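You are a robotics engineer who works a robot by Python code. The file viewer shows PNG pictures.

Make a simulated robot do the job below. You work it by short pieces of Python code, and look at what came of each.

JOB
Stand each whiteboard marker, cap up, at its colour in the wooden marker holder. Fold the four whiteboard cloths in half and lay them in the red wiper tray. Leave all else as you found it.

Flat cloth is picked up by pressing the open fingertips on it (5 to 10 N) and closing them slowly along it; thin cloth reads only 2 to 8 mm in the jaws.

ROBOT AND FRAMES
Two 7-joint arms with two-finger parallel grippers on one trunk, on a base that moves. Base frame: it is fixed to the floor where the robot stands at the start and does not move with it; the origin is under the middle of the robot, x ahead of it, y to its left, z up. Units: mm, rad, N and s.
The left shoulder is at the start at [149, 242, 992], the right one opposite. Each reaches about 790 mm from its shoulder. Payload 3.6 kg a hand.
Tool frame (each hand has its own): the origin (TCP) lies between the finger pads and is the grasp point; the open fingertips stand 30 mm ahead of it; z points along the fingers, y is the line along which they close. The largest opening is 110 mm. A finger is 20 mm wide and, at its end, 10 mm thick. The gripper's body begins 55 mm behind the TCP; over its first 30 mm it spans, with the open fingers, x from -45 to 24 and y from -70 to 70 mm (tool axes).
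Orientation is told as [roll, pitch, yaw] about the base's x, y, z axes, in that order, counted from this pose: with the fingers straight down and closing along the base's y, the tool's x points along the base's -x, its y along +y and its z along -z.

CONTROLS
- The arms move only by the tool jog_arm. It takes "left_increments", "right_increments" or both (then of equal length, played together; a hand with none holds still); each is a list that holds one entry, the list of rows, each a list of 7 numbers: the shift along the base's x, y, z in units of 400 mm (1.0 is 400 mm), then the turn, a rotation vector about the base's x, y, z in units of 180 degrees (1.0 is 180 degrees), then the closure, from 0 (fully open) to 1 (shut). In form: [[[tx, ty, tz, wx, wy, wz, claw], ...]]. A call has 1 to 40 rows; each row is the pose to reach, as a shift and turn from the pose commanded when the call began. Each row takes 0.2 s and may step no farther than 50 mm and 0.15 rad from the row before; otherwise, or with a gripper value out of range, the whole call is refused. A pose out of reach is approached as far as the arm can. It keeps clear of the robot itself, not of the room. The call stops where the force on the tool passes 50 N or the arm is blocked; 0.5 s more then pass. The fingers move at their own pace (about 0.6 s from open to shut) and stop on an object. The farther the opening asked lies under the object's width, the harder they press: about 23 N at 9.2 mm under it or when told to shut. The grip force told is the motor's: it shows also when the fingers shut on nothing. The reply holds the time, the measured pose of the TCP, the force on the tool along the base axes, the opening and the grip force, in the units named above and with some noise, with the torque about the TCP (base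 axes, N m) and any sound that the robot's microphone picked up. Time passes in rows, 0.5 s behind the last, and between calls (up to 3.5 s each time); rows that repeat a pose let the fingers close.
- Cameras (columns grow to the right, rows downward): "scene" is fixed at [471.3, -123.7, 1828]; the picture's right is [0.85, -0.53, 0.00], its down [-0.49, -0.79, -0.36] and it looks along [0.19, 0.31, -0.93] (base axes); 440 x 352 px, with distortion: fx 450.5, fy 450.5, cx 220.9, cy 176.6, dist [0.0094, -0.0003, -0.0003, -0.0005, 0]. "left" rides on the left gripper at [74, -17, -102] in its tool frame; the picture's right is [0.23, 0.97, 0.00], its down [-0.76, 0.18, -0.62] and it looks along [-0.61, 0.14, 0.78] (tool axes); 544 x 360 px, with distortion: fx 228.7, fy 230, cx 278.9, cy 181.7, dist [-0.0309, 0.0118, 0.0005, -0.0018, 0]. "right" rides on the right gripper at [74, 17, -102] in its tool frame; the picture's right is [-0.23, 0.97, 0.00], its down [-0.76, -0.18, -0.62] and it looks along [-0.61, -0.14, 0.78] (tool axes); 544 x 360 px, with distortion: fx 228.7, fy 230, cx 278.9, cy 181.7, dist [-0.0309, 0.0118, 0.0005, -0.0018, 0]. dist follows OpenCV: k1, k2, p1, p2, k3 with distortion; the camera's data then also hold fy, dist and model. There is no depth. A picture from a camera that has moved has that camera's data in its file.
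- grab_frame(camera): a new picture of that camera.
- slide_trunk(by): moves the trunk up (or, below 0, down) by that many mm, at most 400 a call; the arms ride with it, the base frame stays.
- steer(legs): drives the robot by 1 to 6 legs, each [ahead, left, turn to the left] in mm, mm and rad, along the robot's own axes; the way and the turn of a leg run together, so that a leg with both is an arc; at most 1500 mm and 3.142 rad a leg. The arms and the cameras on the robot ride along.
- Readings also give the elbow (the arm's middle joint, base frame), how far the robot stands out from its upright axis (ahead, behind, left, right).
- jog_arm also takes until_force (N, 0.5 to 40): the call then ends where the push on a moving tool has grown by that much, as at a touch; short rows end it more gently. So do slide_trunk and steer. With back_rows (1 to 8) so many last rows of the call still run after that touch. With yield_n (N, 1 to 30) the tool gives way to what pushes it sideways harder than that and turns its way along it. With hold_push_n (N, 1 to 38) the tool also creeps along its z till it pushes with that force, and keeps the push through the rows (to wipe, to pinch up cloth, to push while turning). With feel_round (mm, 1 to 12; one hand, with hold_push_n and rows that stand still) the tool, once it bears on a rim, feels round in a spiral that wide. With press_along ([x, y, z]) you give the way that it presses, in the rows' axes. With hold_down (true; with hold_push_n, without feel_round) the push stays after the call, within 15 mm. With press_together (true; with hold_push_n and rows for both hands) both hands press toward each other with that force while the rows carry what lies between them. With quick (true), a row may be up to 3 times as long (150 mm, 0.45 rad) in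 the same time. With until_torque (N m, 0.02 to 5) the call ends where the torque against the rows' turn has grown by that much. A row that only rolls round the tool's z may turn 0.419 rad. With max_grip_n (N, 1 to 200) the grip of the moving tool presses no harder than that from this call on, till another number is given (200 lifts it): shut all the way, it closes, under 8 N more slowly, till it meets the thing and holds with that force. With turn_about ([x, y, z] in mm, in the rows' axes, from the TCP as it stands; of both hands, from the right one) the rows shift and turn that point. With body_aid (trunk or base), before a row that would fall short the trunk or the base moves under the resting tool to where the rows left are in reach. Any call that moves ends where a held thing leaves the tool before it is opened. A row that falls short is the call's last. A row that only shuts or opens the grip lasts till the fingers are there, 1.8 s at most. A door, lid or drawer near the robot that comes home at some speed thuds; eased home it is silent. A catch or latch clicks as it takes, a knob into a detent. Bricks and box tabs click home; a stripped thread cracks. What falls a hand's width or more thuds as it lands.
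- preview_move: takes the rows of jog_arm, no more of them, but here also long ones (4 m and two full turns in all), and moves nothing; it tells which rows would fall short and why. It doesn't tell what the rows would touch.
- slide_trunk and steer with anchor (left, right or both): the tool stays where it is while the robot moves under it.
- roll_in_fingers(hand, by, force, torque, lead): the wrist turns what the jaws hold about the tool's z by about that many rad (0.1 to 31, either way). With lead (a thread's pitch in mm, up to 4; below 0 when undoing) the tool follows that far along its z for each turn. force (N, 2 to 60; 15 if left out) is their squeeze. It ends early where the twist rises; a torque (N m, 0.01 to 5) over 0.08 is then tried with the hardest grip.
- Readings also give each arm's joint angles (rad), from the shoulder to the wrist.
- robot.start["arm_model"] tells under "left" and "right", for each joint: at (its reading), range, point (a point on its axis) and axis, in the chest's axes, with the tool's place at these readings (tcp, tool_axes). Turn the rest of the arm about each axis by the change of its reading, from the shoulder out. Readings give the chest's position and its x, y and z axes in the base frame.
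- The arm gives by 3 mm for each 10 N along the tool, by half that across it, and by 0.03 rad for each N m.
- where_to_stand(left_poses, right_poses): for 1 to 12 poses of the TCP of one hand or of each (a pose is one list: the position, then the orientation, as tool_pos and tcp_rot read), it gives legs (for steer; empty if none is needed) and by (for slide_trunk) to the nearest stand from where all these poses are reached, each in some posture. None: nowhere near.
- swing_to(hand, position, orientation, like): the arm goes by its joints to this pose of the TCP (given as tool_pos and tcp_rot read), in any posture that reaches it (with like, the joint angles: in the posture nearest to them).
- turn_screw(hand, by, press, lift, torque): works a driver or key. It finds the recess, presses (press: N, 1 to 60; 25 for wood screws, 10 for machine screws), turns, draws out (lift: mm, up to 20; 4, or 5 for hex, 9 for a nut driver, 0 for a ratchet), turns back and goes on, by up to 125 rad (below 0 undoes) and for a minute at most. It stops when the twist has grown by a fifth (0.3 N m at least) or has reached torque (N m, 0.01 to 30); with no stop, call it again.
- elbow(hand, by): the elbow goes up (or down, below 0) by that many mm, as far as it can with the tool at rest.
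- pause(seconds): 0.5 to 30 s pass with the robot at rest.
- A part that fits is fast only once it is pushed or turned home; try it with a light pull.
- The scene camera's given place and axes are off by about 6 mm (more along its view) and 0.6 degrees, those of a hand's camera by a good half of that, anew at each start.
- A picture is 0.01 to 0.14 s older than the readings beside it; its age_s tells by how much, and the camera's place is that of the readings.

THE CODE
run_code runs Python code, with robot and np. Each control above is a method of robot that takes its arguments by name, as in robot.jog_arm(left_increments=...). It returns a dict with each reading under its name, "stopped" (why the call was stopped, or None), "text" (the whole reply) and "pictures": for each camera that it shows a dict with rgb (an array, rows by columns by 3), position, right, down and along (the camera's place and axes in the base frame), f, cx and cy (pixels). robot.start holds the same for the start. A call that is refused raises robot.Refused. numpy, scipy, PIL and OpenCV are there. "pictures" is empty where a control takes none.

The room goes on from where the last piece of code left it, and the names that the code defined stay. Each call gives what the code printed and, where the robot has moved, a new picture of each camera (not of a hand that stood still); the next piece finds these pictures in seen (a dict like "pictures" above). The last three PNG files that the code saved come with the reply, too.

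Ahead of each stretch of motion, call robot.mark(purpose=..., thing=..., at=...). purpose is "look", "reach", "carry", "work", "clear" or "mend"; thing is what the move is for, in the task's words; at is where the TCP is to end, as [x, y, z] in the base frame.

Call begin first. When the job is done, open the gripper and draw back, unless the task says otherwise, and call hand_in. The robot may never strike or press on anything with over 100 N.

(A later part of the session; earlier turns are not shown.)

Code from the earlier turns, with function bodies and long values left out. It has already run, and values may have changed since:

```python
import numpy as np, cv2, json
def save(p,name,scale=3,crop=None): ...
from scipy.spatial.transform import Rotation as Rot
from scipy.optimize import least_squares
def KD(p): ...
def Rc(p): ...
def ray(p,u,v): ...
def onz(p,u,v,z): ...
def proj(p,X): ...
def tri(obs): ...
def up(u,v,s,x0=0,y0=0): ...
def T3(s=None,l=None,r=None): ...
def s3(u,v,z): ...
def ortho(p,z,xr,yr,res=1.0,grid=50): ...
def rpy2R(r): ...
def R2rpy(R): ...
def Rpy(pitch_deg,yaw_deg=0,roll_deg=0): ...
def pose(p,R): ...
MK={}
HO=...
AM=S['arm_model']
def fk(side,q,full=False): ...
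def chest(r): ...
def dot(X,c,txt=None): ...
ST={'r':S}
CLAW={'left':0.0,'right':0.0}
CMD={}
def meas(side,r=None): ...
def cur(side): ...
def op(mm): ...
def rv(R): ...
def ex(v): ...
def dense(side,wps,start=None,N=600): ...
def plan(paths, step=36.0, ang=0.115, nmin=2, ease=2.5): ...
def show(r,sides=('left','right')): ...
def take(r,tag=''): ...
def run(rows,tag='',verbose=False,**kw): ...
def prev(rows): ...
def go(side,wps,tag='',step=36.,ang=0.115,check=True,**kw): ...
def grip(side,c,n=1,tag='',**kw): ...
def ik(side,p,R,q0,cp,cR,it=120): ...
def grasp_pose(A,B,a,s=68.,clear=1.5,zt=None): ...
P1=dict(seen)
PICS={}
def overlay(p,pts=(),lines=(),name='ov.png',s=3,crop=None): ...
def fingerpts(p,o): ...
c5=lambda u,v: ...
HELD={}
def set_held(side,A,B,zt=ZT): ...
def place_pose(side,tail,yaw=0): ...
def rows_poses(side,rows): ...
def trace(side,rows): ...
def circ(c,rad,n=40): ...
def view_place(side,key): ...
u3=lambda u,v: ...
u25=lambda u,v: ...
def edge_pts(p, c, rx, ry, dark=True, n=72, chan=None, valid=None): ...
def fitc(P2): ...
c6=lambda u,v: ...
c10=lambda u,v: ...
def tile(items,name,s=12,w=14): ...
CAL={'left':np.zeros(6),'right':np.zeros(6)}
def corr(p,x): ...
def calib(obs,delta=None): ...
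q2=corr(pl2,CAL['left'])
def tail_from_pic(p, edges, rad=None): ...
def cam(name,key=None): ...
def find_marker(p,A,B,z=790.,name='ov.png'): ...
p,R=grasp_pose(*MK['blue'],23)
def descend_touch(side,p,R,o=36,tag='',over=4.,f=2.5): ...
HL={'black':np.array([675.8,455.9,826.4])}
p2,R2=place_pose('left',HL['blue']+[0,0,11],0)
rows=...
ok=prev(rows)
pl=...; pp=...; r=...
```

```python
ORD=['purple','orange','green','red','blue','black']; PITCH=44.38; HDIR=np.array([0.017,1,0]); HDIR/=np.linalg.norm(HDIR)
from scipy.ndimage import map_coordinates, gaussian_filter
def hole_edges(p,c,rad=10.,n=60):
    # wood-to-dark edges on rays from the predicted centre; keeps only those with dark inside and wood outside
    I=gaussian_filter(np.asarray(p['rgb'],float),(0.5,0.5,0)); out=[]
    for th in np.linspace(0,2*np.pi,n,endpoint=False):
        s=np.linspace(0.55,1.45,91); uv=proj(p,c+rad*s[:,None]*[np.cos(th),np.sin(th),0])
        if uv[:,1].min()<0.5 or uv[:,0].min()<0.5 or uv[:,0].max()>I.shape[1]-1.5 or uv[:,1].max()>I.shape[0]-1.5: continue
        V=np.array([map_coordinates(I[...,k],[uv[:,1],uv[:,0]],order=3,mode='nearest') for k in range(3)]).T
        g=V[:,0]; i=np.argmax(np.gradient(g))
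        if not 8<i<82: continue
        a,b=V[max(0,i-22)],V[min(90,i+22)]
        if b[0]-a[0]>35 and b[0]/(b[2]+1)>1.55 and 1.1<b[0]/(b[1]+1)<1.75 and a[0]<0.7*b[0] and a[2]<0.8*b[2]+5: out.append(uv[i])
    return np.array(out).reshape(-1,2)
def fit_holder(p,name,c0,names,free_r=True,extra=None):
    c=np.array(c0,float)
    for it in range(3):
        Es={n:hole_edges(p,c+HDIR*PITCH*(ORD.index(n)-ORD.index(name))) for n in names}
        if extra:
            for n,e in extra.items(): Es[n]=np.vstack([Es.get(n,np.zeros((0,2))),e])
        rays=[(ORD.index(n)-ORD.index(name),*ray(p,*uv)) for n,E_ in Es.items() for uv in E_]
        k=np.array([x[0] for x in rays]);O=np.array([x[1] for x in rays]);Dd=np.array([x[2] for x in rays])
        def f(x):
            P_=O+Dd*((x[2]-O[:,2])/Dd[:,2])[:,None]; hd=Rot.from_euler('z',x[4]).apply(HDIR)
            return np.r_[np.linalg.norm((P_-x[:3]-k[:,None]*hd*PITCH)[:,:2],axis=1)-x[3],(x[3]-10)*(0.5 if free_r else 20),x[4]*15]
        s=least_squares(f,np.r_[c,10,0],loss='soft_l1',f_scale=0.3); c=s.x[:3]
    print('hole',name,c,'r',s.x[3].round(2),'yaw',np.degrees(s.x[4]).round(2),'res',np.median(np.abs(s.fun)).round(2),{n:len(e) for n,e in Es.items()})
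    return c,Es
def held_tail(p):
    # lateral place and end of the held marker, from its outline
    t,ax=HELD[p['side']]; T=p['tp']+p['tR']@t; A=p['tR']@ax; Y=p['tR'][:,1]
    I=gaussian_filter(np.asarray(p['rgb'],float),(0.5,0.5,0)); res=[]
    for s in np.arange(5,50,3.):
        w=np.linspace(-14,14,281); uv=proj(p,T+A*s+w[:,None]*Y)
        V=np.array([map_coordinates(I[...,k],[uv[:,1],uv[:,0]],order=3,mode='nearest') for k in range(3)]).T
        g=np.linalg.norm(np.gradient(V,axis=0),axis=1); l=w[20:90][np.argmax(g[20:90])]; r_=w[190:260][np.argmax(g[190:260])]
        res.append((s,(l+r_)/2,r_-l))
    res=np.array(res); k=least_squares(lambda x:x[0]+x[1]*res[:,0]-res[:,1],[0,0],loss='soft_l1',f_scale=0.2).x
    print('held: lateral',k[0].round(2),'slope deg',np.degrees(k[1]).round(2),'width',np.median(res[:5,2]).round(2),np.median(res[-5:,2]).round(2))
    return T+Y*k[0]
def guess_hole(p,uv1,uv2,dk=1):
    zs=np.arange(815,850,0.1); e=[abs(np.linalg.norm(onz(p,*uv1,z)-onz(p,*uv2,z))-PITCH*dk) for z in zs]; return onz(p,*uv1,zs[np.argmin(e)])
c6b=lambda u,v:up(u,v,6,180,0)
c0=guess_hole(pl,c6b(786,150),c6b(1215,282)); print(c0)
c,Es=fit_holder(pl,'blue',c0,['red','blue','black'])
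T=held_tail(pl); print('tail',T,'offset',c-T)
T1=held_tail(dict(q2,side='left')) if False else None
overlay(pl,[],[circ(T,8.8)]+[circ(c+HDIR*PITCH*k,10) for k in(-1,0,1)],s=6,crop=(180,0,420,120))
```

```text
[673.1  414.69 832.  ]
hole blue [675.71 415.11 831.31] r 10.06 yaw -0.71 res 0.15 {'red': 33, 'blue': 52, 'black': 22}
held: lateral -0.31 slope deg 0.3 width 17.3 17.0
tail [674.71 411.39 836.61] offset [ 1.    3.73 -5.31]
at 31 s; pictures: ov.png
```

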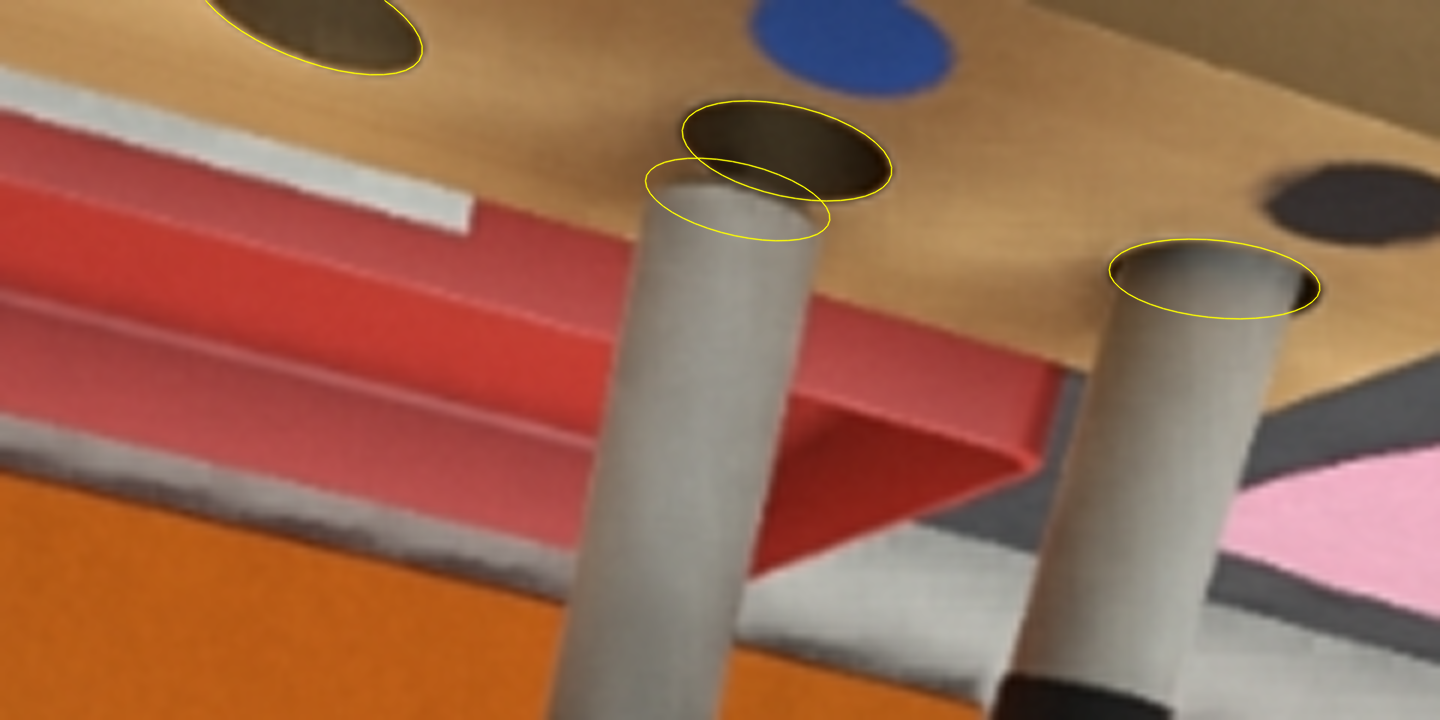

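```python
def insert(side,off,tag,gap):
    pm,_=meas(side); pc,_=cur(side); d=np.r_[(off+(pm-pc)*0.6)[:2],0]; print('shift',d)
    zs=[gap*0.25,gap*0.6,gap,gap+3]+[gap+x for x in (7,12,17,22,27,32,36,40,43,46)]
    rows={side:[[*((d*(0.8 if i==0 else 1)+[0,0,-z])/400),0,0,0,1.0] for i,z in enumerate(zs)]}
    r=robot.jog_arm(**{side+'_increments':[rows[side]]},until_force=3.5); take(r,tag); CMD.pop(side,None); show(r,(side,))
    print('torque',r[side+'_wrist_torque'],'sank',pm[2]-meas(side)[0][2]-gap); return r
r=insert('left',c-T,'insert_blue',7.5)
```

```text
shift [0.76 3.85 0.  ]
t 34.3 stopped: stopped in row 13 (left hand): the force on the tool changed by as much as was asked; the commanded pose now lies on the row's line, as far along as the tool got
  left [653.7 414.9 870.6] [  0.   -66.81  -0.17] F [-0.8  0.   0.1] open 16.3 grip 22.7 q [ 1.47  1.91 -1.39  2.25  0.43 -0.41  1.42] elb [ 211.1  484.9 1031. ]
torque [0.03, 0.05, -0.01] sank 36.39999999999998
at 34 s; pictures: scene, left
```

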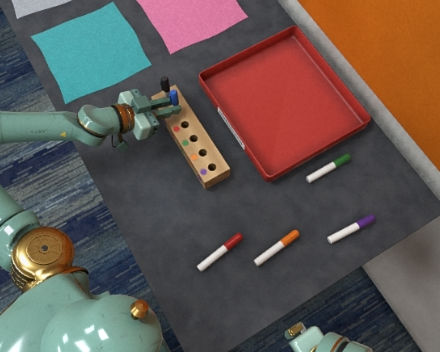

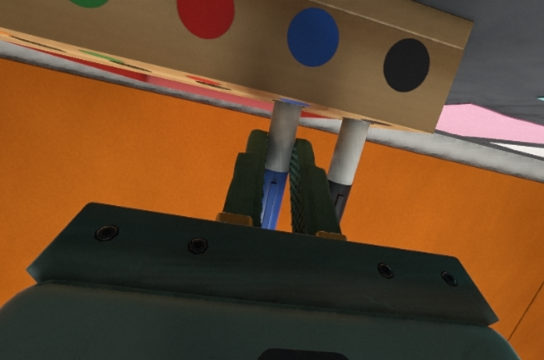

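```python
robot.mark(purpose='clear',thing='blue marker',at=[608,415,887])
r=grip('left',op(29),tag='rel_blue')
pp,RR=cur('left')
p,R=grasp_pose(*MK['red'],23); h=p+[0,0,45]
wps=[(pp+[-45,0,16],RR,op(29)),(np.array([590,310,925.]),Rpy(-38,1),op(42)),(np.array([595,150,905.]),Rpy(2,4),op(42)),(h,R,op(42))]
rows=plan({'left':wps},30,0.105)
if prev(rows):
    robot.mark(purpose='reach',thing='red marker',at=[float(x) for x in p])
    r=run(rows,'hover_red'); print([l for l in r['text'].split('\n') if 'reach' in l])
    pl=cam('left','hover_red')
    MK['red']=find_marker(pl,*MK['red'])
```

```text
t 34.9 stopped: None
  left [653.4 414.7 870.3] [ -0.11 -66.81  -0.11] F [-0.2  0.   0.3] open 29.3 grip 0.0 q [ 1.47  1.91 -1.39  2.25  0.43 -0.41  1.43] elb [ 211.1  484.9 1031. ]
preview {'left': 19} every row is in reach
t 39.7 stopped: None
  left [605.3  60.9 858.1] [ 0.23 22.8   6.59] F [-0.1  0.1 -0.1] open 42.6 grip 0.0 q [-1.06  2.56  1.53  1.8   2.77 -2.05  2.05] elb [ 551.   329.1 1028.9]
[]
marker [522.56  48.33 790.  ] [646.88  61.4  790.  ] yaw 6.0 width 16.0 body to 78.5
at 40 s; pictures: scene, left, ov.png
```

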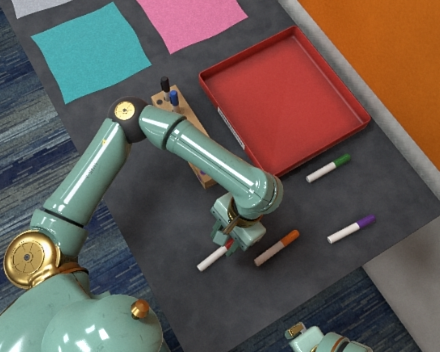

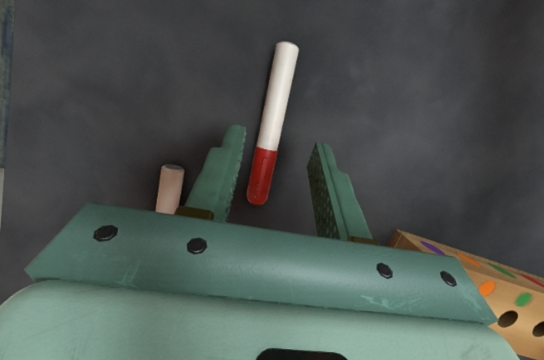

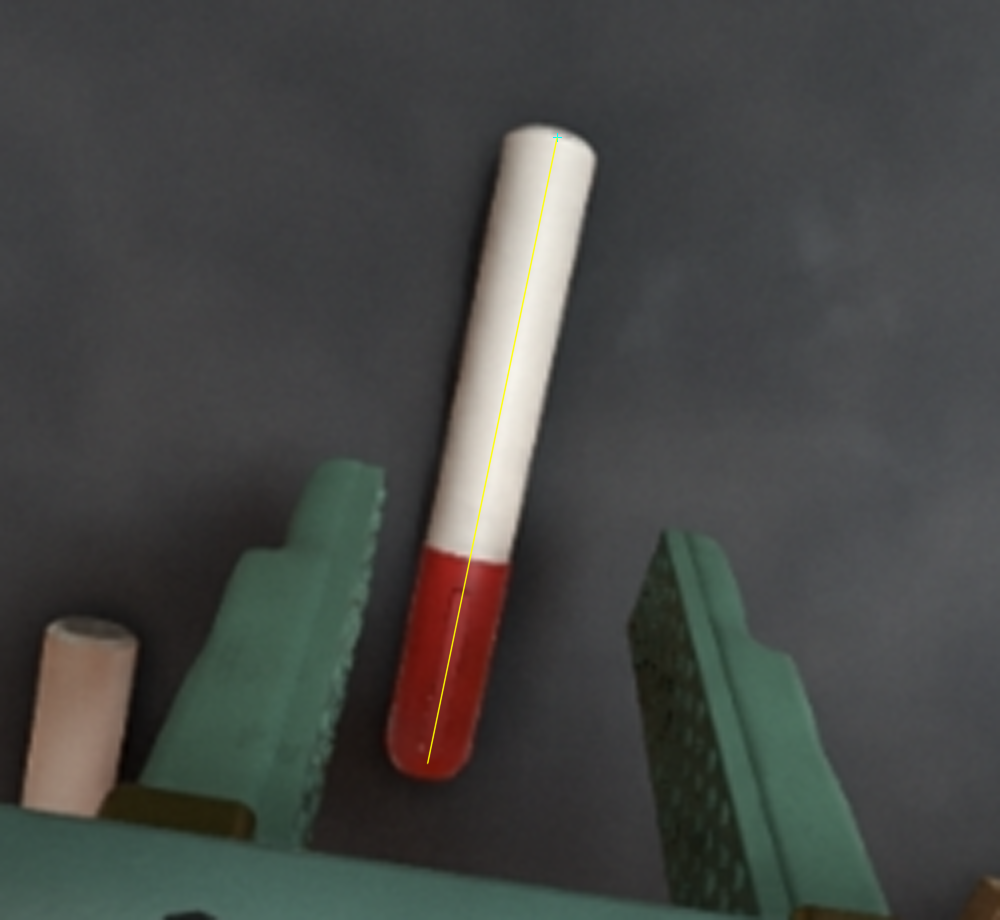

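```python
p,R=grasp_pose(*MK['red'],23)
if prev(plan({'left':[(p+[0,0,15],R,op(38)),(p+[0,0,-4],R,op(36))]},15)):
    r=go('left',[(p+[0,0,12],R,op(36))],'pre_red')
    r=descend_touch('left',p,R,tag='touch_red',over=8)
    pp,RR=meas('left'); zt=min((pp+RR@[x,0,30])[2] for x in(-10,10))+0.3
    if r['stopped']:
        r=run({'left':[[0,0,1.4/400,0,0,0,op(30)],[0,0,1.4/400,0,0,0,1.0]]},'close_red')
        set_held('left',*MK['red'],zt=zt)
        pp,RR=cur('left')
        p2,R2=place_pose('left',np.array([675,369,831+12.]),0)
        rows=plan({'left':[(pp+[0,12,50],Rpy(17,5)),(np.array([612,200,925.]),Rpy(-25,2)),(p2+[-8,-42,10],Rpy(-59)),(p2,R2)]},32,0.11)
        ok=prev(rows); trace('left',rows)
```

```text
preview {'left': 6} every row is in reach
preview {'left': 3} every row is in reach
t 40.8 stopped: None
  left [599.   56.4 826. ] [-0.17 22.69  6.07] F [ 0.2 -0.2  0.1] open 36.5 grip 0.0 q [-1.16  2.56  1.56  1.84  2.66 -2.02  2.05] elb [ 553.1  329.  1001.9]
t 42.6 stopped: stopped in row 6 (left hand): the force on the tool changed by as much as was asked; the commanded pose now lies on the row's line, as far along as the tool got
  left [599.5  56.9 812.6] [-0.23 22.57  6.19] F [0.1 0.  0.2] open 36.5 grip 0.0 q [-1.16  2.56  1.51  1.84  2.62 -1.97  2.  ] elb [553.  329.  999.8]
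low corner z 781.0599442815004
t 43.5 stopped: None
  left [599.5  56.9 814.8] [-0.23 22.69  6.19] F [ 0.1 -0.3  0.1] open 16.3 grip 22.9 q [-1.16  2.56  1.51  1.84  2.63 -1.97  2.  ] elb [ 553.2  328.9 1002.1]
tail in tool [62.    0.   52.41] axis [-0.92  0.   -0.39] tilt 22.688286317686575
preview {'left': 18} every row is in reach
  tcp [599.5   57.81 820.13] tail [522.8   49.5  794.85] top [650.06  63.16 796.23] cam [571.19  38.07 942.51]
  tcp [599.5   61.   838.44] tail [523.46  53.37 811.04] top [650.74  66.06 815.96] cam [567.7   40.97 959.92]
  tcp [599.51  70.77 866.83] tail [525.61  64.44 833.82] top [652.34  75.3  848.24] cam [558.56  50.17 985.43]
  tcp [600.23  87.03 884.06] tail [530.15  81.86 843.4 ] top [654.76  91.11 871.18] cam [546.79  65.89 997.5 ]
  tcp [601.57 105.04 896.43] tail [536.14 100.78 848.56] top [657.19 108.72 889.41] cam [ 536.27   83.56 1003.41]
  tcp [603.28 123.99 905.95] tail [543.26 120.53 851.39] top [659.35 127.28 904.88] cam [ 526.88  102.35 1005.26]
  tcp [605.27 143.56 913.38] tail [551.35 140.81 852.76] top [661.16 146.47 918.28] cam [ 518.64  121.92 1003.92]
  tcp [607.49 163.59 919.07] tail [560.28 161.47 853.06] top [662.56 166.11 929.88] cam [511.62 142.1  999.8 ]
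  tcp [609.93 183.99 923.1 ] tail [569.98 182.43 852.44] top [663.57 186.11 939.69] cam [505.92 162.8  993.11]
  tcp [612.67 204.69 925.38] tail [580.43 203.6  850.88] top [664.25 206.42 947.58] cam [501.69 183.98 983.89]
  tcp [616.65 225.54 926.93] tail [592.48 224.83 849.43] top [665.6  226.86 954.48] cam [499.95 205.48 973.29]
  tcp [621.88 246.81 928.25] tail [606.06 246.4  848.63] top [667.64 247.73 960.83] cam [500.79 227.53 961.93]
  tcp [627.9  268.92 929.29] tail [620.61 268.72 848.44] top [669.95 269.48 966.55] cam [503.8  250.44 949.91]
  tcp [634.26 292.32 930.02] tail [635.58 292.24 848.85] top [672.12 292.59 971.53] cam [508.55 274.57 937.32]
  tcp [640.47 317.48 930.39] tail [650.4  317.46 849.82] top [673.71 317.53 975.68] cam [514.62 300.32 924.28]
  tcp [646.24 345.61 927.38] tail [664.62 345.62 848.31] top [674.53 345.58 975.93] cam [521.71 328.71 908.03]
  tcp [649.49 363.14 922.13] tail [672.44 363.14 844.26] top [674.89 363.13 972.24] cam [526.3  346.17 895.55]
  tcp [650.56 369.   920.41] tail [675. 369. 843.] top [675. 369. 971.] cam [527.91 352.   891.48]
at 43 s; pictures: scene, left
```

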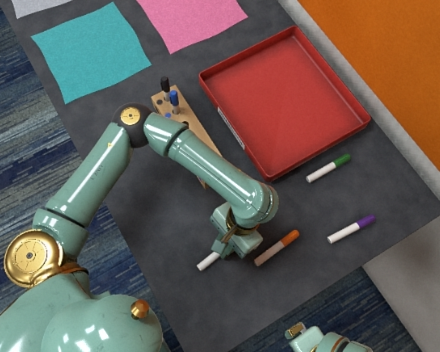

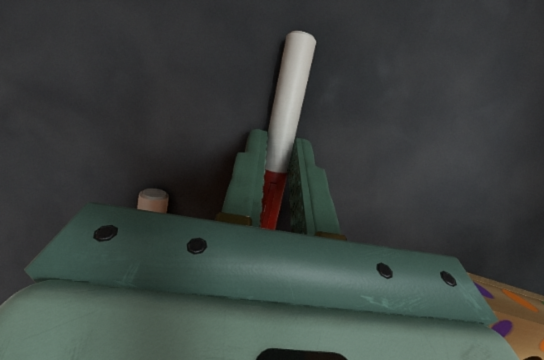

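```python
robot.mark(purpose='carry',thing='red marker',at=[float(p2[0]),float(p2[1]),870.])
r=run(rows,'carry_red'); print([l for l in r['text'].split('\n') if 'reach' in l])
pl=cam('left','over_red')
def search_holder(p,name,c0,names):
    # coarse search of the hole row, then the fine fit
    I=gaussian_filter(np.asarray(p['rgb'],float)[...,0],1.0); th=np.linspace(0,2*np.pi,16,endpoint=False); U=np.c_[np.cos(th),np.sin(th),0*th]
    C=np.array([HDIR*PITCH*(ORD.index(n)-ORD.index(name)) for n in names]); inn=(C[:,None]+U*7).reshape(-1,3); out=(C[:,None]+U*12.5).reshape(-1,3)
    best=(-1e9,None)
    for dx in np.arange(-8,8.1,2):
      for dy in np.arange(-8,8.1,1):
        for dz in np.arange(-8,8.1,1):
            c=c0+[dx,dy,dz]; a=proj(p,inn+c); b=proj(p,out+c); ok=(a[:,1]>0)&(b[:,1]>0)
            v=(map_coordinates(I,b[ok][:,::-1].T,order=1,mode='nearest')-map_coordinates(I,a[ok][:,::-1].T,order=1,mode='nearest')).sum()
            if v>best[0]: best=(v,c)
    return fit_holder(p,name,best[1],names)
c,Es=search_holder(pl,'red',np.array([675,369,831.]),['green','red','blue','black'])
T=held_tail(pl); print('tail',T,'offset',c-T)
overlay(pl,[],[circ(T,8.8)]+[circ(c+HDIR*PITCH*k,10) for k in(-1,0,1,2)],s=5,crop=(180,0,480,120))
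```

```text
t 47.3 stopped: None
  left [650.1 368.2 920. ] [  0.8  -66.69  -0.57] F [-0.1 -0.1  0. ] open 16.3 grip 22.8 q [-0.82  1.25  1.3   2.41  1.03 -0.88  1.05] elb [214.  486.1 956. ]
[]
hole red [676.65 363.37 830.06] r 10.06 yaw -0.87 res 0.14 {'green': 0, 'red': 43, 'blue': 21, 'black': 26}
held: lateral 0.08 slope deg 0.16 width 17.4 17.0
tail [673.7  368.77 842.33] offset [  2.95  -5.4  -12.26]
at 47 s; pictures: scene, left, ov.png
```

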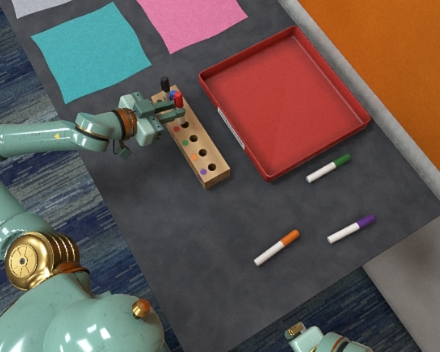

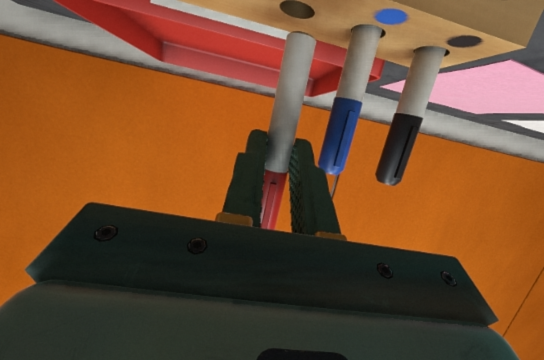

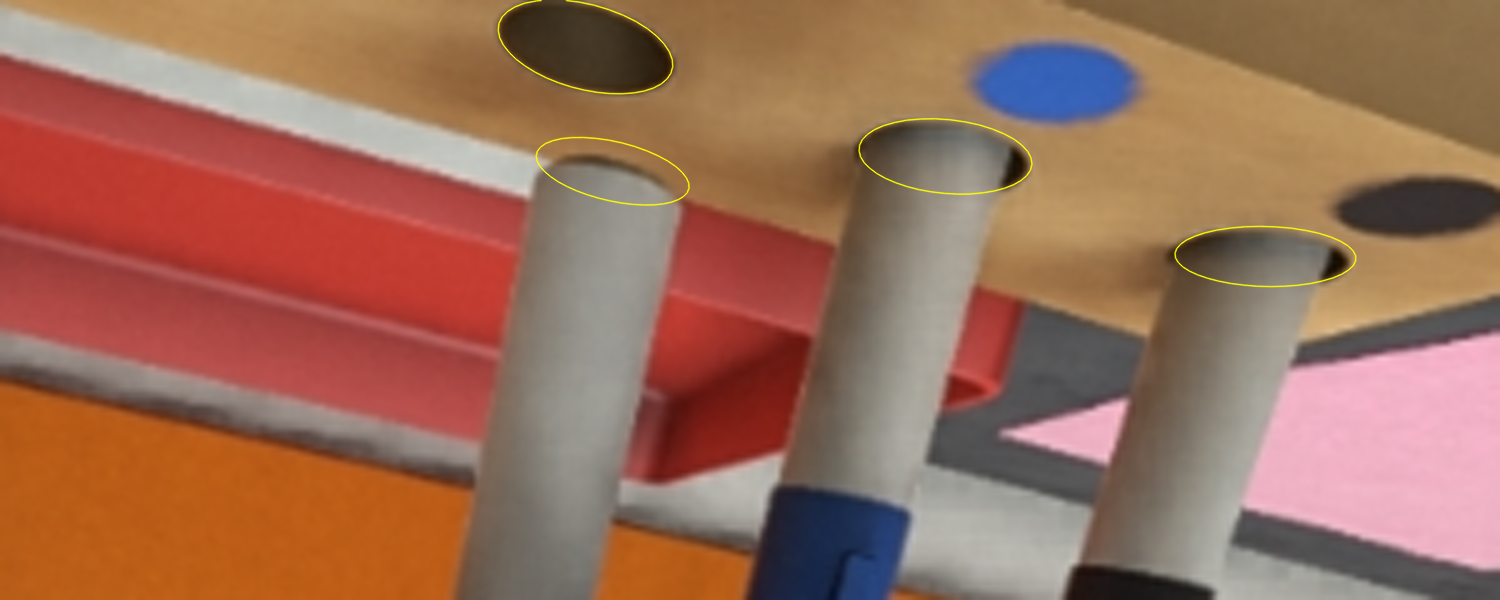

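```python
r=insert('left',c-T+[-0.4,0,0],'insert_red',14.5)
```

```text
shift [ 2.27 -5.88  0.  ]
t 50.5 stopped: stopped in row 13 (left hand): the force on the tool changed by as much as was asked; the commanded pose now lies on the row's line, as far along as the tool got
  left [652.7 361.9 869. ] [  1.09 -66.69  -0.69] F [ 0.1 -0.1  0.2] open 16.3 grip 23.3 q [-0.8   1.26  1.07  2.4   0.72 -0.79  1.2 ] elb [217.  486.1 948. ]
torque [0.02, 0.04, 0.0] sank 36.5
at 51 s; pictures: scene, left
```

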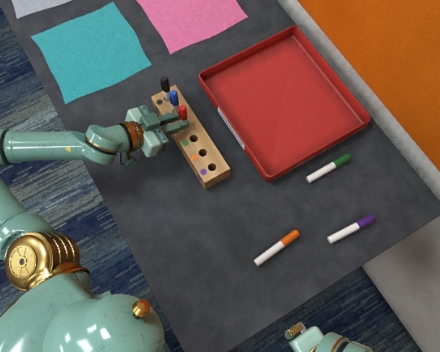

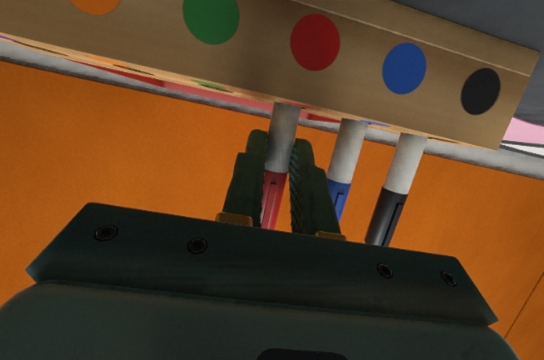

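```python
robot.mark(purpose='clear',thing='red marker',at=[560,215,980])
r=grip('left',op(29),tag='rel_red')
pp,RR=cur('left')
wps=[(pp+[-48,0,20],RR,op(29)),(np.array([578,300,945.]),Rpy(-35,-25),op(45)),(np.array([560,215,980.]),Rpy(0,-90),op(60))]
rows=plan({'left':wps},32,0.12)
if prev(rows):
    for a,b in rows_poses('left',rows)[:8]: print(a,a+b@[0,0,30])
    r=run(rows,'park_left'); print([l for l in r['text'].split('\n') if 'reach' in l])
for x in (840,930):
    rr=robot.where_to_stand(left_poses=[pose([x,512,812],Rpy(0))],right_poses=[pose([x,112,812],Rpy(0))]); print(x,rr['text'].replace('\n',' '))
```

```text
t 51.1 stopped: None
  left [653.3 361.9 868.8] [  0.4  -66.92  -0.23] F [0.1 0.  0.3] open 29.3 grip 0.1 q [-0.8   1.26  1.06  2.4   0.72 -0.78  1.2 ] elb [217.  486.1 948. ]
preview {'left': 21} left hand would fall short: row 3, 4, 5 (row 3: joint 4 at its end (1 is at the shoulder); short by 12.0 mm and 0.0 rad; another posture of the arm reaches the last pose; with body_aid the robot looks for a place from which the rows are in reach)
840 legs: [[150.0, 300.0, 0.0]] by: 100.0
930 legs: [[150.0, 375.0, 0.0]] by: 100.0
at 51 s; pictures: scene, left
```

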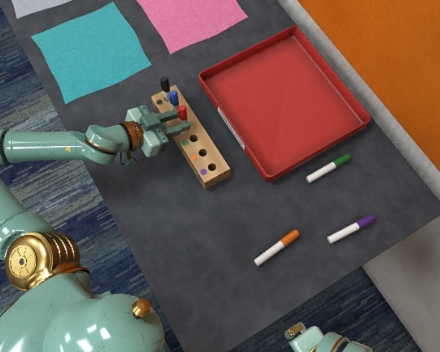

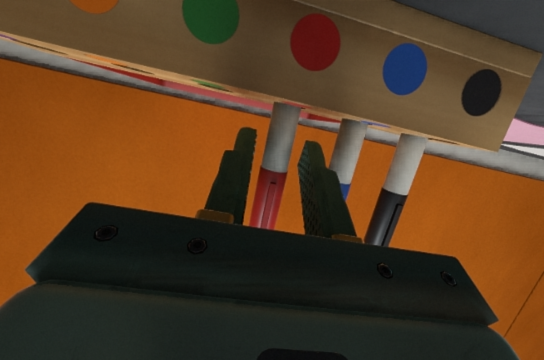

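```python
wps=[(pp+[-30,0,20],Rpy(-58),op(29)),(np.array([612,325,940.]),Rpy(-32,-12),op(40)),(np.array([560,215,980.]),Rpy(0,-90),op(60))]
rows=plan({'left':wps},30,0.12)
for a,b in rows_poses('left',rows)[:9]: print(a,a+b@[0,0,30],a+b@[-10,25,30],a+b@[-45,70,-55])
if prev(rows):
    r=run(rows,'park_left'); print([l for l in r['text'].split('\n') if 'reach' in l])
```

```text
[647.62 361.9  871.86] [674.91 362.11 859.41] [678.93 387.08 868.66] [615.88 431.37 936.03]
[632.36 361.9  880.4 ] [658.81 362.01 866.25] [663.44 387.01 875.11] [604.87 431.69 946.15]
[620.71 361.22 894.9 ] [645.34 361.09 877.77] [651.19 386.05 885.99] [601.64 431.29 963.27]
[617.77 355.89 907.81] [640.31 355.18 888.01] [647.76 379.91 895.61] [608.54 426.03 978.13]
[616.03 347.41 919.69] [636.26 345.92 897.58] [645.57 370.23 904.46] [617.5  417.17 990.97]
[614.54 336.8  930.71] [632.33 334.44 906.66] [643.66 358.1  912.73] [ 627.17  405.48 1001.94]
[611.78 324.37 940.4 ] [627.24 321.01 914.91] [640.85 343.64 920.18] [ 635.68  390.82 1010.85]
[607.29 311.92 948.06] [620.79 307.61 921.61] [636.82 328.71 926.35] [ 641.72  374.31 1017.85]
[602.9  300.57 954.5 ] [614.57 295.66 927.3 ] [632.87 314.92 931.68] [ 646.86  357.28 1023.79]
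preview {'left': 21} every row is in reach
t 55.6 stopped: None
  left [560.1 215.6 980. ] [ -0.29   0.   -89.78] F [-0.1 -0.1  0.6] open 59.7 grip 0.1 q [-0.28  2.06  1.17  2.15  2.87 -2.11  0.18] elb [ 390.9  443.9 1116. ]
[]
at 56 s; pictures: scene, left
```

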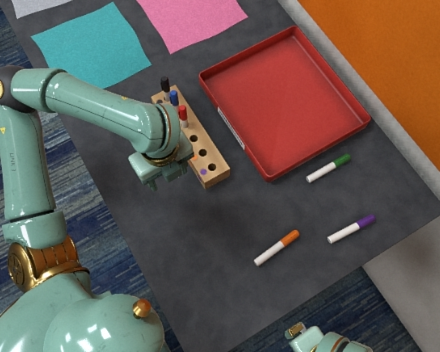

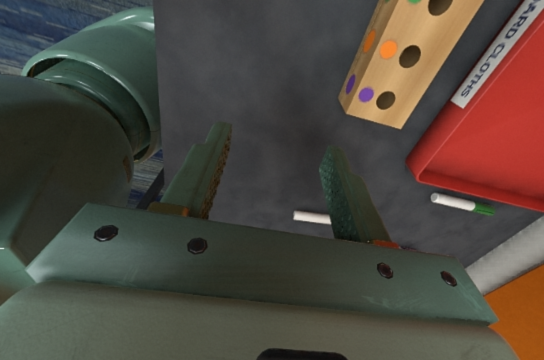

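```python
robot.mark(purpose='reach',thing='green marker',at=[950,95,814])
r=take(robot.slide_trunk(by=140),'trunk_up'); CMD.clear(); print(r['text'])
pl=cam('left','trunk_up'); save(pl,'left.png',2.5)
```

```text
t: 57.8
left_tool_pos: [561.1, 215.5, 1118.2]
left_tcp_rot: [-0.007, -0.003, -1.567]
left_ft_force: [0.2, -0.3, 0.1]
left_wrist_torque: [0.04, 0.02, 0.01]
left_opening: 59.7
left_finger_force: 0.1
left_joint angles: [-0.154, 2.41, 0.564, 1.944, 2.812, -1.62, -0.407]
left_elbow: [324.9, 377.9, 1352.1]
right_tool_pos: [593.7, -226.4, 1133.0]
right_tcp_rot: [0.002, 0.002, 0.002]
right_ft_force: [0.0, 0.0, 0.1]
right_wrist_torque: [-0.01, -0.02, 0.0]
right_opening: 109.8
right_finger_force: 0.1
right_joint angles: [2.363, 0.658, -1.731, 1.772, -1.775, 2.077, -2.742]
right_elbow: [442.1, -470.1, 1276.9]
trunk travel left (down, up): [-249.0, 514.0]
robot x, y, heading: [130.1, -59.5, 0.006]
stands out: [520.0, 300.0, 520.0, 480.0]
chest position: [201.1, -60.6, 1135.9]
chest axes: [[0.9802, 0.0027, -0.1977], [-0.0027, 1.0, -0.0001], [0.1977, 0.0007, 0.9803]]
at 58 s; pictures: scene, right, left, left.png
```

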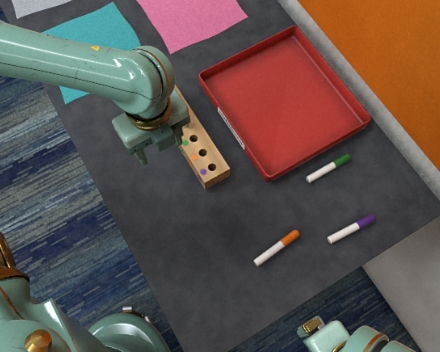

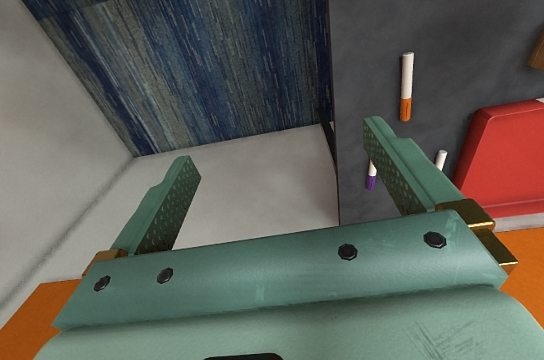

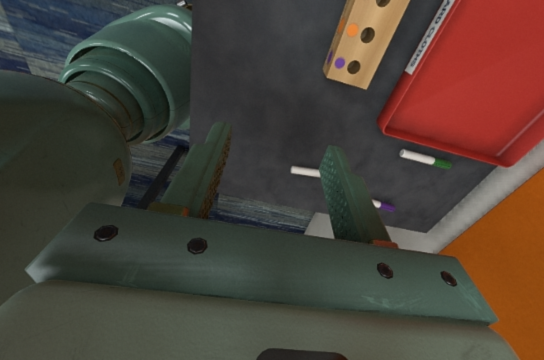

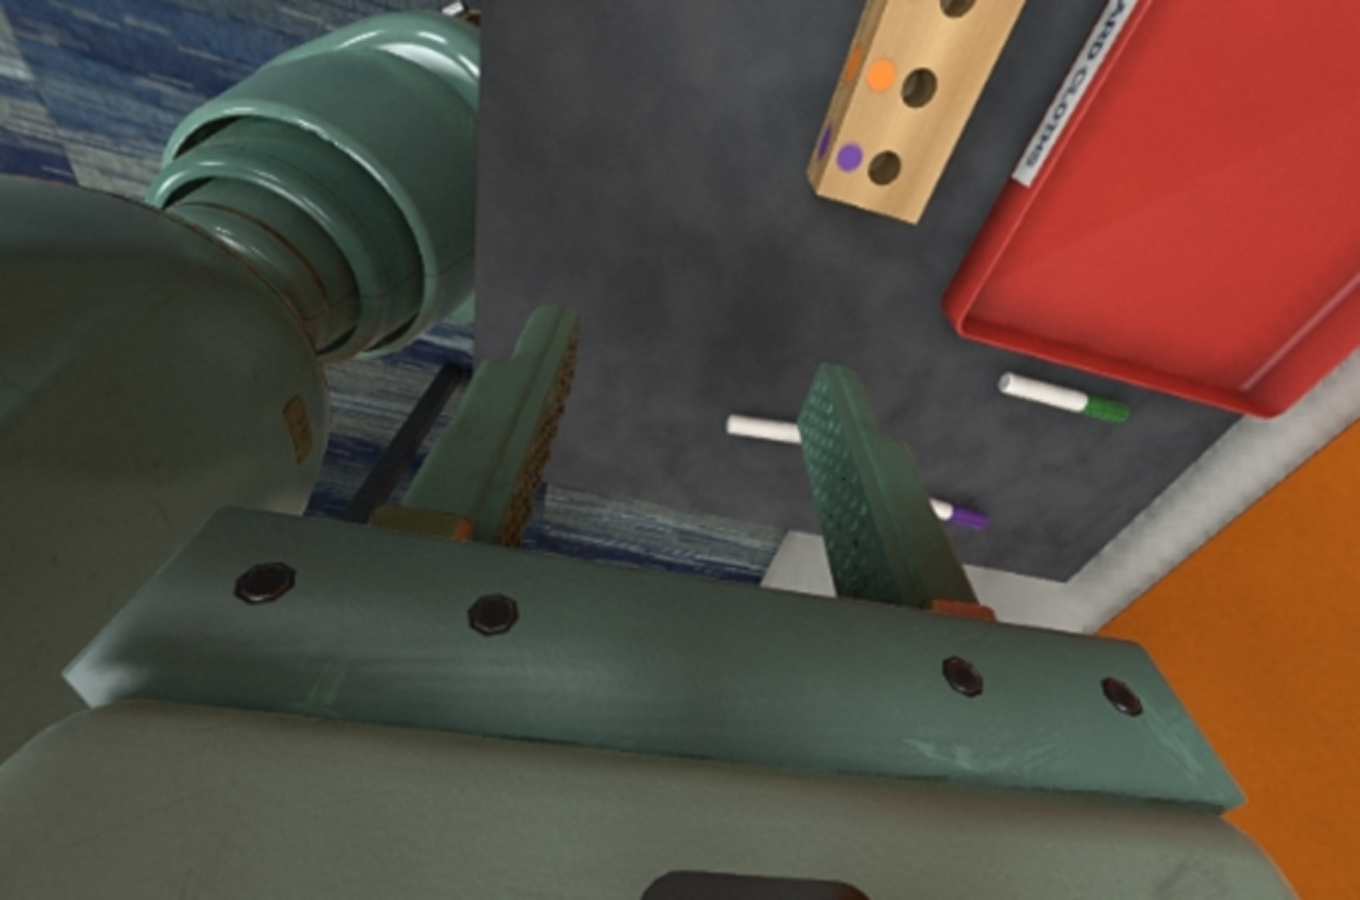

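```python
def ony(p,u,v,y):
    o,d=ray(p,u,v); return o+d*(y-o[1])/d[1]
def tang(p,u,v,c):
    o,d=ray(p,u,v); s=((np.array(c)-o[:2])@d[:2])/(d[:2]@d[:2]); X=o+d*s; return X,np.linalg.norm(X[:2]-c)
for n,uv in [('chest',(308,510)),('chest',(322,460)),('chest',(329,400)),('chest',(318,355)),('waist',(335,350)),('col1',(356,325)),('col2',(400,335)),('col3',(428,315)),('skirt',(470,280))]:
    print(n,ony(pl,*u25(*uv),-60),tang(pl,*u25(*uv),[130,-60]))
print('leg',onz(pl,*u25(455,368),0),onz(pl,*u25(370,500),500))
def chest_at(bx,by,hd,r=None):
    r=r or ST['r']; x,y,h=r['robot x, y, heading']; cp,cR=chest(r)
    M=Rot.from_euler('z',hd-h).as_matrix(); return M@(cp-[x,y,0])+[bx,by,0],M@cR
def reach_d(side,p,R,cp,cR):
    sh=cp+cR@np.array(AM[side]['point'][1]); return np.linalg.norm(p-R[:,2]*190-sh)
def body_d(p,R,cp): 
    w=p-R[:,2]*190; return np.linalg.norm((w-cp)[:2])
for st in [(290,300,0),(290,300,0.26),(290,290,0.44),(290,320,0.6),(280,260,0.52)]:
    c_,R_=chest_at(*st); out=[]
    for n in ('green','purple','orange'):
        for a in (15,23):
            p,R=grasp_pose(*MK[n],a); out.append(round(reach_d('right',p,R,c_,R_)))
    o2=[]
    for n in ('green','purple'):
      for yw in (30,55,80):
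        R2=Rpy(20-90,yw); p2=HO[n]+[0,0,25]-R2[:,2]*26; o2.append((round(reach_d('right',p2,R2,c_,R_)),round(body_d(p2,R2,c_))))
    print(st,c_+R_@np.array(AM['right']['point'][1]),out,o2)
```

```text
chest [331.49 -60.   921.11] (array([ 277.03, -149.48,  845.34]), np.float64(172.12175767339153))
chest [315.33 -60.   868.3 ] (array([ 259.71, -144.94,  783.56]), np.float64(155.04466036155895))
chest [284.15 -60.   792.86] (array([ 229.23, -133.83,  703.27]), np.float64(123.67828646218705))
chest [242.64 -60.   728.4 ] (array([ 194.57, -115.71,  650.52]), np.float64(85.28381187810679))
waist [251.83 -60.   714.54] (array([ 201.68, -119.96,  628.34]), np.float64(93.45321919406862))
col1 [247.81 -60.   661.46] (array([ 198.53, -118.11,  569.09]), np.float64(89.85656693105813))
col2 [294.13 -60.   663.71] (array([ 238.56, -137.67,  540.77]), np.float64(133.480241134717))
col3 [303.78 -60.   610.14] (array([ 247.97, -141.14,  469.26]), np.float64(143.17872035938424))
skirt [316.61 -60.   499.96] (array([ 261.05, -145.33,  324.91]), np.float64(156.38332509697508))
leg [ 119.33 -541.1     0.  ] [ 140.59 -505.06  500.  ]
(290, 300, 0) [ 379.03   56.71 1132.23] [622, 652, 587, 617, 410, 439] [(284, 153), (283, 238), (331, 325), (242, 210), (264, 298), (323, 378)]
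(290, 300, 0.26) [ 438.59   87.78 1132.23] [563, 593, 539, 568, 361, 389] [(246, 165), (240, 251), (282, 336), (210, 226), (229, 313), (282, 392)]
(290, 290, 0.44) [ 474.18  107.81 1132.23] [529, 559, 512, 541, 335, 363] [(230, 169), (219, 256), (256, 341), (200, 230), (216, 317), (264, 397)]
(290, 320, 0.6) [ 500.85  169.48 1132.23] [508, 538, 513, 541, 338, 363] [(205, 198), (205, 286), (243, 369), (200, 266), (227, 353), (272, 429)]
(280, 260, 0.52) [ 478.15   93.11 1132.23] [525, 555, 504, 533, 327, 355] [(238, 168), (222, 251), (255, 338), (203, 219), (212, 307), (258, 389)]
at 58 s; pictures: none, as the robot has not moved
```

```python
def simpath(side,poses,q,c_,R_,n=6,pr=True):
    for (pa,Ra,*_),(pb,Rb,*nm) in zip(poses[:-1],poses[1:]):
        em=0
        for f_ in np.linspace(0,1,n+1)[1:]:
            q,e=ik(side,pa+(pb-pa)*f_,ex(rv(Rb@Ra.T)*f_)@Ra,q,c_,R_,40); em=max(em,e)
        pts=fk(side,q,True)[2]@R_.T+c_
        if pr: print('  ',nm,q,'err',round(em,1),'elb',pts[3].round(),'wr',pts[5].round())
    return q
for st,yw in [((285,290,0.40),100),((285,290,0.40),85)]:
    c_,R_=chest_at(*st); q=np.array(ST['r']['right_joint angles']); P_,Q_=fk('right',q)
    poses=[(R_@P_+c_,R_@Q_)]
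    for n in ('green','orange','purple'):
        p,R=grasp_pose(*MK[n],22); R2=Rpy(22-90,yw); g=np.r_[HO[n][:2],860.]-R2[:,2]*26
        poses+=[(p+[0,0,50],R,n+' hover'),(p,R,n),(p+[-30,0,70],R,'lift'),(g+[0,0,55],R2,'over'),(g,R2,'in'),(g-R2[:,2]*45,R2,'back')]
    print(st,yw); simpath('right',poses,q,c_,R_)
```

```text
(285, 290, 0.4) 100
   ['green hover'] [ 1.96  0.88 -2.24  1.19 -1.57  1.67 -3.  ] err 24.5 elb [ 748.  -25. 1155.] wr [ 984.  101. 1045.]
   ['green'] [ 1.81  0.85 -2.17  1.11 -1.57  1.59 -3.  ] err 24.2 elb [ 753.  -15. 1125.] wr [985. 101. 996.]
   ['lift'] [ 2.05  0.94 -2.28  1.31 -1.58  1.72 -3.  ] err 21.5 elb [ 738.  -42. 1170.] wr [ 968.   97. 1062.]
   ['over'] [ 2.11  1.21 -2.54  2.37 -2.66 -0.22 -2.42] err 19.2 elb [ 688. -115. 1151.] wr [706. 128. 996.]
   ['in'] [ 1.74  1.19 -2.32  2.25 -2.6  -0.24 -2.6 ] err 0.2 elb [ 695. -107. 1109.] wr [706. 128. 941.]
   ['back'] [ 2.01  1.32 -2.57  2.27 -2.86 -0.38 -2.29] err 2.1 elb [ 665. -138. 1130.] wr [713.  88. 956.]
   ['orange hover'] [-0.55  2.57 -0.58  2.01 -2.86 -0.74 -0.32] err 41.0 elb [ 708.    5. 1301.] wr [ 788.  -42. 1026.]
   ['orange'] [-0.72  2.57 -0.5   1.99 -2.86 -0.58 -0.37] err 38.7 elb [ 733.   17. 1266.] wr [783. -27. 984.]
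   ['lift'] [-0.45  2.57 -0.67  2.13 -2.86 -0.69 -0.4 ] err 49.1 elb [ 691.   -4. 1319.] wr [ 756.  -49. 1040.]
   ['over'] [-0.61  1.96  0.07  2.37 -2.42 -0.44 -2.6 ] err 29.0 elb [ 672. -123. 1195.] wr [705.  85. 996.]
   ['in'] [-1.01  1.96  0.32  2.26 -2.35 -0.46 -2.78] err 0.2 elb [ 690. -114. 1152.] wr [705.  85. 941.]
   ['back'] [-0.63  1.94 -0.08  2.25 -2.44 -0.62 -2.62] err 0.1 elb [ 668. -129. 1186.] wr [712.  43. 958.]
   ['purple hover'] [-0.9   2.51 -0.36  1.15 -2.76 -1.39  0.2 ] err 0.2 elb [ 750.   14. 1219.] wr [ 963.  -67. 1040.]
   ['purple'] [-1.06  2.5  -0.29  1.06 -2.74 -1.33  0.16] err 0.1 elb [ 759.   15. 1180.] wr [963. -67. 990.]
   ['lift'] [-0.75  2.54 -0.45  1.35 -2.82 -1.29  0.16] err 0.2 elb [ 735.   13. 1257.] wr [ 933.  -67. 1060.]
   ['over'] [-0.34  2.   -0.31  2.35 -2.4  -0.64 -2.58] err 0.2 elb [ 652. -131. 1224.] wr [704.  40. 996.]
   ['in'] [-0.73  1.9  -0.02  2.24 -2.47 -0.6  -2.66] err 0.1 elb [ 667. -134. 1170.] wr [704.  40. 941.]
   ['back'] [-0.42  1.97 -0.38  2.21 -2.42 -0.8  -2.6 ] err 0.0 elb [ 655. -134. 1208.] wr [712.  -1. 958.]
(285, 290, 0.4) 85
   ['green hover'] [ 1.96  0.88 -2.24  1.19 -1.57  1.67 -3.  ] err 24.5 elb [ 748.  -25. 1155.] wr [ 984.  101. 1045.]
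   ['green'] [ 1.81  0.85 -2.17  1.11 -1.57  1.59 -3.  ] err 24.2 elb [ 753.  -15. 1125.] wr [985. 101. 996.]
   ['lift'] [ 2.05  0.94 -2.28  1.31 -1.58  1.72 -3.  ] err 21.5 elb [ 738.  -42. 1170.] wr [ 968.   97. 1062.]
   ['over'] [ 0.9   1.38 -1.32  2.51 -2.64  0.21 -2.74] err 3.9 elb [ 636. -153. 1070.] wr [658. 126. 993.]
   ['in'] [ 0.57  1.28 -1.13  2.4  -2.71  0.17 -2.82] err 0.3 elb [ 623. -148. 1030.] wr [654. 126. 941.]
   ['back'] [ 0.42  1.47 -1.01  2.46 -2.64  0.   -2.78] err 0.2 elb [ 606. -173. 1082.] wr [650.  84. 958.]
   ['orange hover'] [-0.11  1.97 -0.32  2.09 -1.57  1.32 -2.85] err 9.9 elb [ 630. -145. 1231.] wr [ 787.    5. 1040.]
   ['orange'] [-0.41  1.94 -0.15  2.02 -1.58  1.18 -2.79] err 0.1 elb [ 654. -136. 1206.] wr [787.   5. 990.]
   ['lift'] [ 0.12  2.01 -0.51  2.22 -1.58  1.33 -2.82] err 0.1 elb [ 605. -152. 1250.] wr [ 757.    5. 1060.]
   ['over'] [-0.73  1.61  0.24  2.51 -2.56 -0.04 -2.71] err 24.9 elb [ 612. -174. 1121.] wr [658.  81. 993.]
   ['in'] [-1.15  1.71  0.5   2.38 -2.26 -0.2  -3.  ] err 17.2 elb [ 637. -159. 1120.] wr [668.  73. 949.]
   ['back'] [-1.15  1.48  0.5   2.43 -2.86 -0.19 -2.52] err 12.3 elb [ 575. -190. 1104.] wr [646.  44. 950.]
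   ['purple hover'] [-0.77  1.97  0.4   1.41 -1.57  1.52 -3.  ] err 40.1 elb [ 684. -114. 1184.] wr [ 927.  -41. 1045.]
   ['purple'] [-1.03  1.97  0.58  1.34 -1.57  1.44 -3.  ] err 39.5 elb [ 695. -107. 1154.] wr [929. -42. 996.]
   ['lift'] [-0.53  1.94  0.19  1.54 -1.57  1.55 -3.  ] err 36.2 elb [ 665. -128. 1201.] wr [ 906.  -45. 1063.]
   ['over'] [ 0.49  1.76 -1.08  2.51 -2.52 -0.25 -2.69] err 23.5 elb [ 585. -185. 1168.] wr [652.  38. 996.]
   ['in'] [ 0.85  1.61 -1.55  2.38 -2.57 -0.26 -2.78] err 0.2 elb [ 593. -184. 1118.] wr [652.  38. 941.]
   ['back'] [ 0.55  1.78 -1.31  2.39 -2.53 -0.46 -2.71] err 0.1 elb [ 577. -188. 1169.] wr [648.  -4. 958.]
at 58 s; pictures: none, as the robot has not moved
```

```python
st=(285,290,0.40); c_,R_=chest_at(*st); q0=np.array(ST['r']['right_joint angles'])
p,R=grasp_pose(*MK['green'],22); h=p+[-15,0,110]
q1,e=ik('right',h,R,np.array([2.0,0.9,-2.1,1.2,1.5,-1.7,0.0]),c_,R_); print(q1,e)
for f_ in np.linspace(0,1,11):
    P_,Q_=fk('right',q0+(q1-q0)*f_); P_=R_@P_+c_;Q_=R_@Q_; print(P_.round(),(P_+Q_@[0,0,30]).round(),(P_+Q_@[80,17,-112]).round())
poses=[(h,R)]; yw=100
for n in ('green','orange','purple'):
    p,R=grasp_pose(*MK[n],22); R2=Rpy(22-90,yw); g=np.r_[HO[n][:2],860.]-R2[:,2]*26
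    poses+=[(p+[0,0,50],R,n+' hover'),(p,R,n),(p+[-30,0,70],R,'lift'),(g+[0,0,55],R2,'over'),(g,R2,'in'),(g-R2[:,2]*45,R2,'back')]
q=simpath('right',poses,q1,c_,R_)
rr=robot.where_to_stand(right_poses=[pose(*grasp_pose(*MK['green'],22)),pose(g,R2)]); print(rr['text'])
```

```text
[ 1.74  0.96 -1.64  1.15  2.63 -2.25  1.45] 0.06768221035632396
[ 776.  313. 1133.] [ 776.  313. 1103.] [ 696.  298. 1245.]
[ 763.  370. 1139.] [ 756.  381. 1112.] [ 711.  335. 1262.]
[ 770.  423. 1180.] [ 760.  445. 1161.] [ 755.  364. 1304.]
[ 823.  452. 1236.] [ 816.  481. 1230.] [ 842.  362. 1340.]
[ 918.  441. 1270.] [ 922.  471. 1273.] [ 949.  319. 1329.]
[1024.  389. 1251.] [1041.  414. 1254.] [1027.  250. 1259.]
[1096.  312. 1176.] [1121.  329. 1171.] [1041.  186. 1161.]
[1108.  235. 1075.] [1131.  243. 1058.] [1000.  148. 1083.]
[1062.  174.  987.] [1076.  177.  961.] [ 945.  133. 1048.]
[990. 131. 938.] [991. 132. 908.] [ 907.  127. 1048.]
[924.  97. 924.] [913.  97. 896.] [ 893.  115. 1058.]
   ['green hover'] [ 1.49  0.87 -1.36  0.98  2.43 -2.25  1.36] err 0.1 elb [ 746.  -18. 1076.] wr [1011.   94. 1040.]
   ['green'] [ 1.34  0.8  -1.22  0.89  2.27 -2.18  1.26] err 0.0 elb [ 743.   -4. 1043.] wr [1011.   94.  990.]
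   ['lift'] [ 1.56  0.99 -1.48  1.23  2.5  -2.19  1.46] err 0.0 elb [ 733.  -52. 1095.] wr [ 981.   94. 1060.]
   ['over'] [ 0.5   1.26 -0.75  2.37  2.03 -0.55 -0.77] err 0.1 elb [ 624. -147. 1031.] wr [706. 128. 996.]
   ['in'] [ 0.08  0.91 -0.32  2.25  1.92 -0.93 -0.74] err 0.0 elb [ 558. -120.  931.] wr [706. 128. 941.]
   ['back'] [-0.1   0.77  0.03  2.27  2.08 -1.26 -0.68] err 0.0 elb [ 511. -114.  909.] wr [713.  87. 958.]
   ['orange hover'] [-0.55  1.41  0.52  2.09  2.33 -2.09  1.49] err 0.1 elb [ 577. -188. 1090.] wr [ 788.    5. 1040.]
   ['orange'] [-0.36  1.5   0.12  2.02  2.14 -1.79  1.31] err 0.0 elb [ 595. -181. 1100.] wr [788.   5. 990.]
   ['lift'] [-0.7   1.31  0.74  2.22  2.43 -2.25  1.64] err 0.0 elb [ 549. -195. 1078.] wr [ 758.    5. 1060.]
   ['over'] [-0.08  0.72  0.14  2.37  2.11 -1.39 -0.5 ] err 0.8 elb [ 509. -106.  901.] wr [705.  85. 996.]
   ['in'] [-0.14  0.69  0.06  2.26  2.06 -1.33 -0.71] err 0.0 elb [ 490. -104.  896.] wr [705.  85. 941.]
   ['back'] [-0.22  0.69  0.25  2.25  2.23 -1.47 -0.71] err 0.0 elb [ 476. -116.  906.] wr [712.  44. 958.]
   ['purple hover'] [ 1.27  1.24 -1.17  1.15  2.41 -2.25  1.21] err 0.0 elb [ 681. -118. 1081.] wr [ 963.  -66. 1040.]
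   ['purple'] [ 1.13  1.17 -1.09  1.06  2.29 -2.12  1.09] err 0.0 elb [ 684. -107. 1056.] wr [963. -66. 990.]
   ['lift'] [ 1.49  1.37 -1.46  1.35  2.48 -2.16  1.24] err 0.0 elb [ 658. -143. 1110.] wr [ 933.  -66. 1060.]
   ['over'] [ 1.77  1.67 -2.14  2.35  2.77 -0.62 -1.53] err 0.2 elb [ 577. -190. 1116.] wr [704.  40. 996.]
   ['in'] [-0.38  1.09  0.09  2.24  2.33 -0.94 -1.13] err 6.3 elb [ 520. -176.  997.] wr [704.  40. 941.]
   ['back'] [-0.33  0.68  0.42  2.21  2.39 -1.6  -0.76] err 0.0 elb [ 454. -126.  916.] wr [712.  -1. 958.]
legs: [[150.0, 225.0, 0.0], [0.0, 0.0, 1.047]]
by: 0.0
at 58 s; pictures: scene
```

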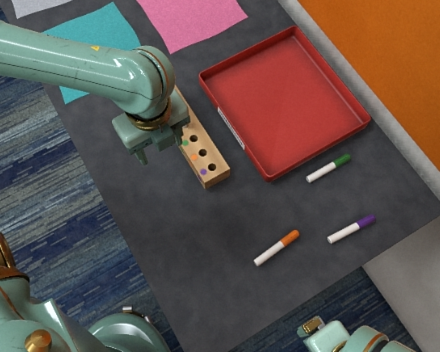

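```python
pl=PICS['trunk_up']
im=np.clip(np.asarray(pl['rgb'],float)*2.2,0,255)
save(im,'z1.png',8,(110,110,240,220))
pr_=cam('right','trunk_up_r'); save(np.clip(np.asarray(pr_['rgb'],float)*1.6,0,255),'z2.png',6,(280,60,400,240))
print(pl['position'],pr_['position'])
for z in (0,250,500,750): print(z,onz(pl,*u25(455,368),z),onz(pl,*u25(365,512),z))
pR1=corr(P1['right'],CAL['right']); print('far leg foot',onz(pR1,325,122,0),onz(pr_,325,125,0))
```

```text
[ 544.25  289.6  1217.11] [ 519.43 -207.   1232.03]
0 [ 119.33 -541.1     0.  ] [ -161.88 -1114.97     0.  ]
250 [ 206.61 -370.47  250.  ] [ -16.84 -826.46  250.  ]
500 [ 293.89 -199.84  500.  ] [ 128.2  -537.96  500.  ]
750 [381.17 -29.21 750.  ] [ 273.25 -249.46  750.  ]
far leg foot [1039.95  -79.65    0.  ] [1127.93  -70.72    0.  ]
at 58 s; pictures: z1.png, z2.png
```

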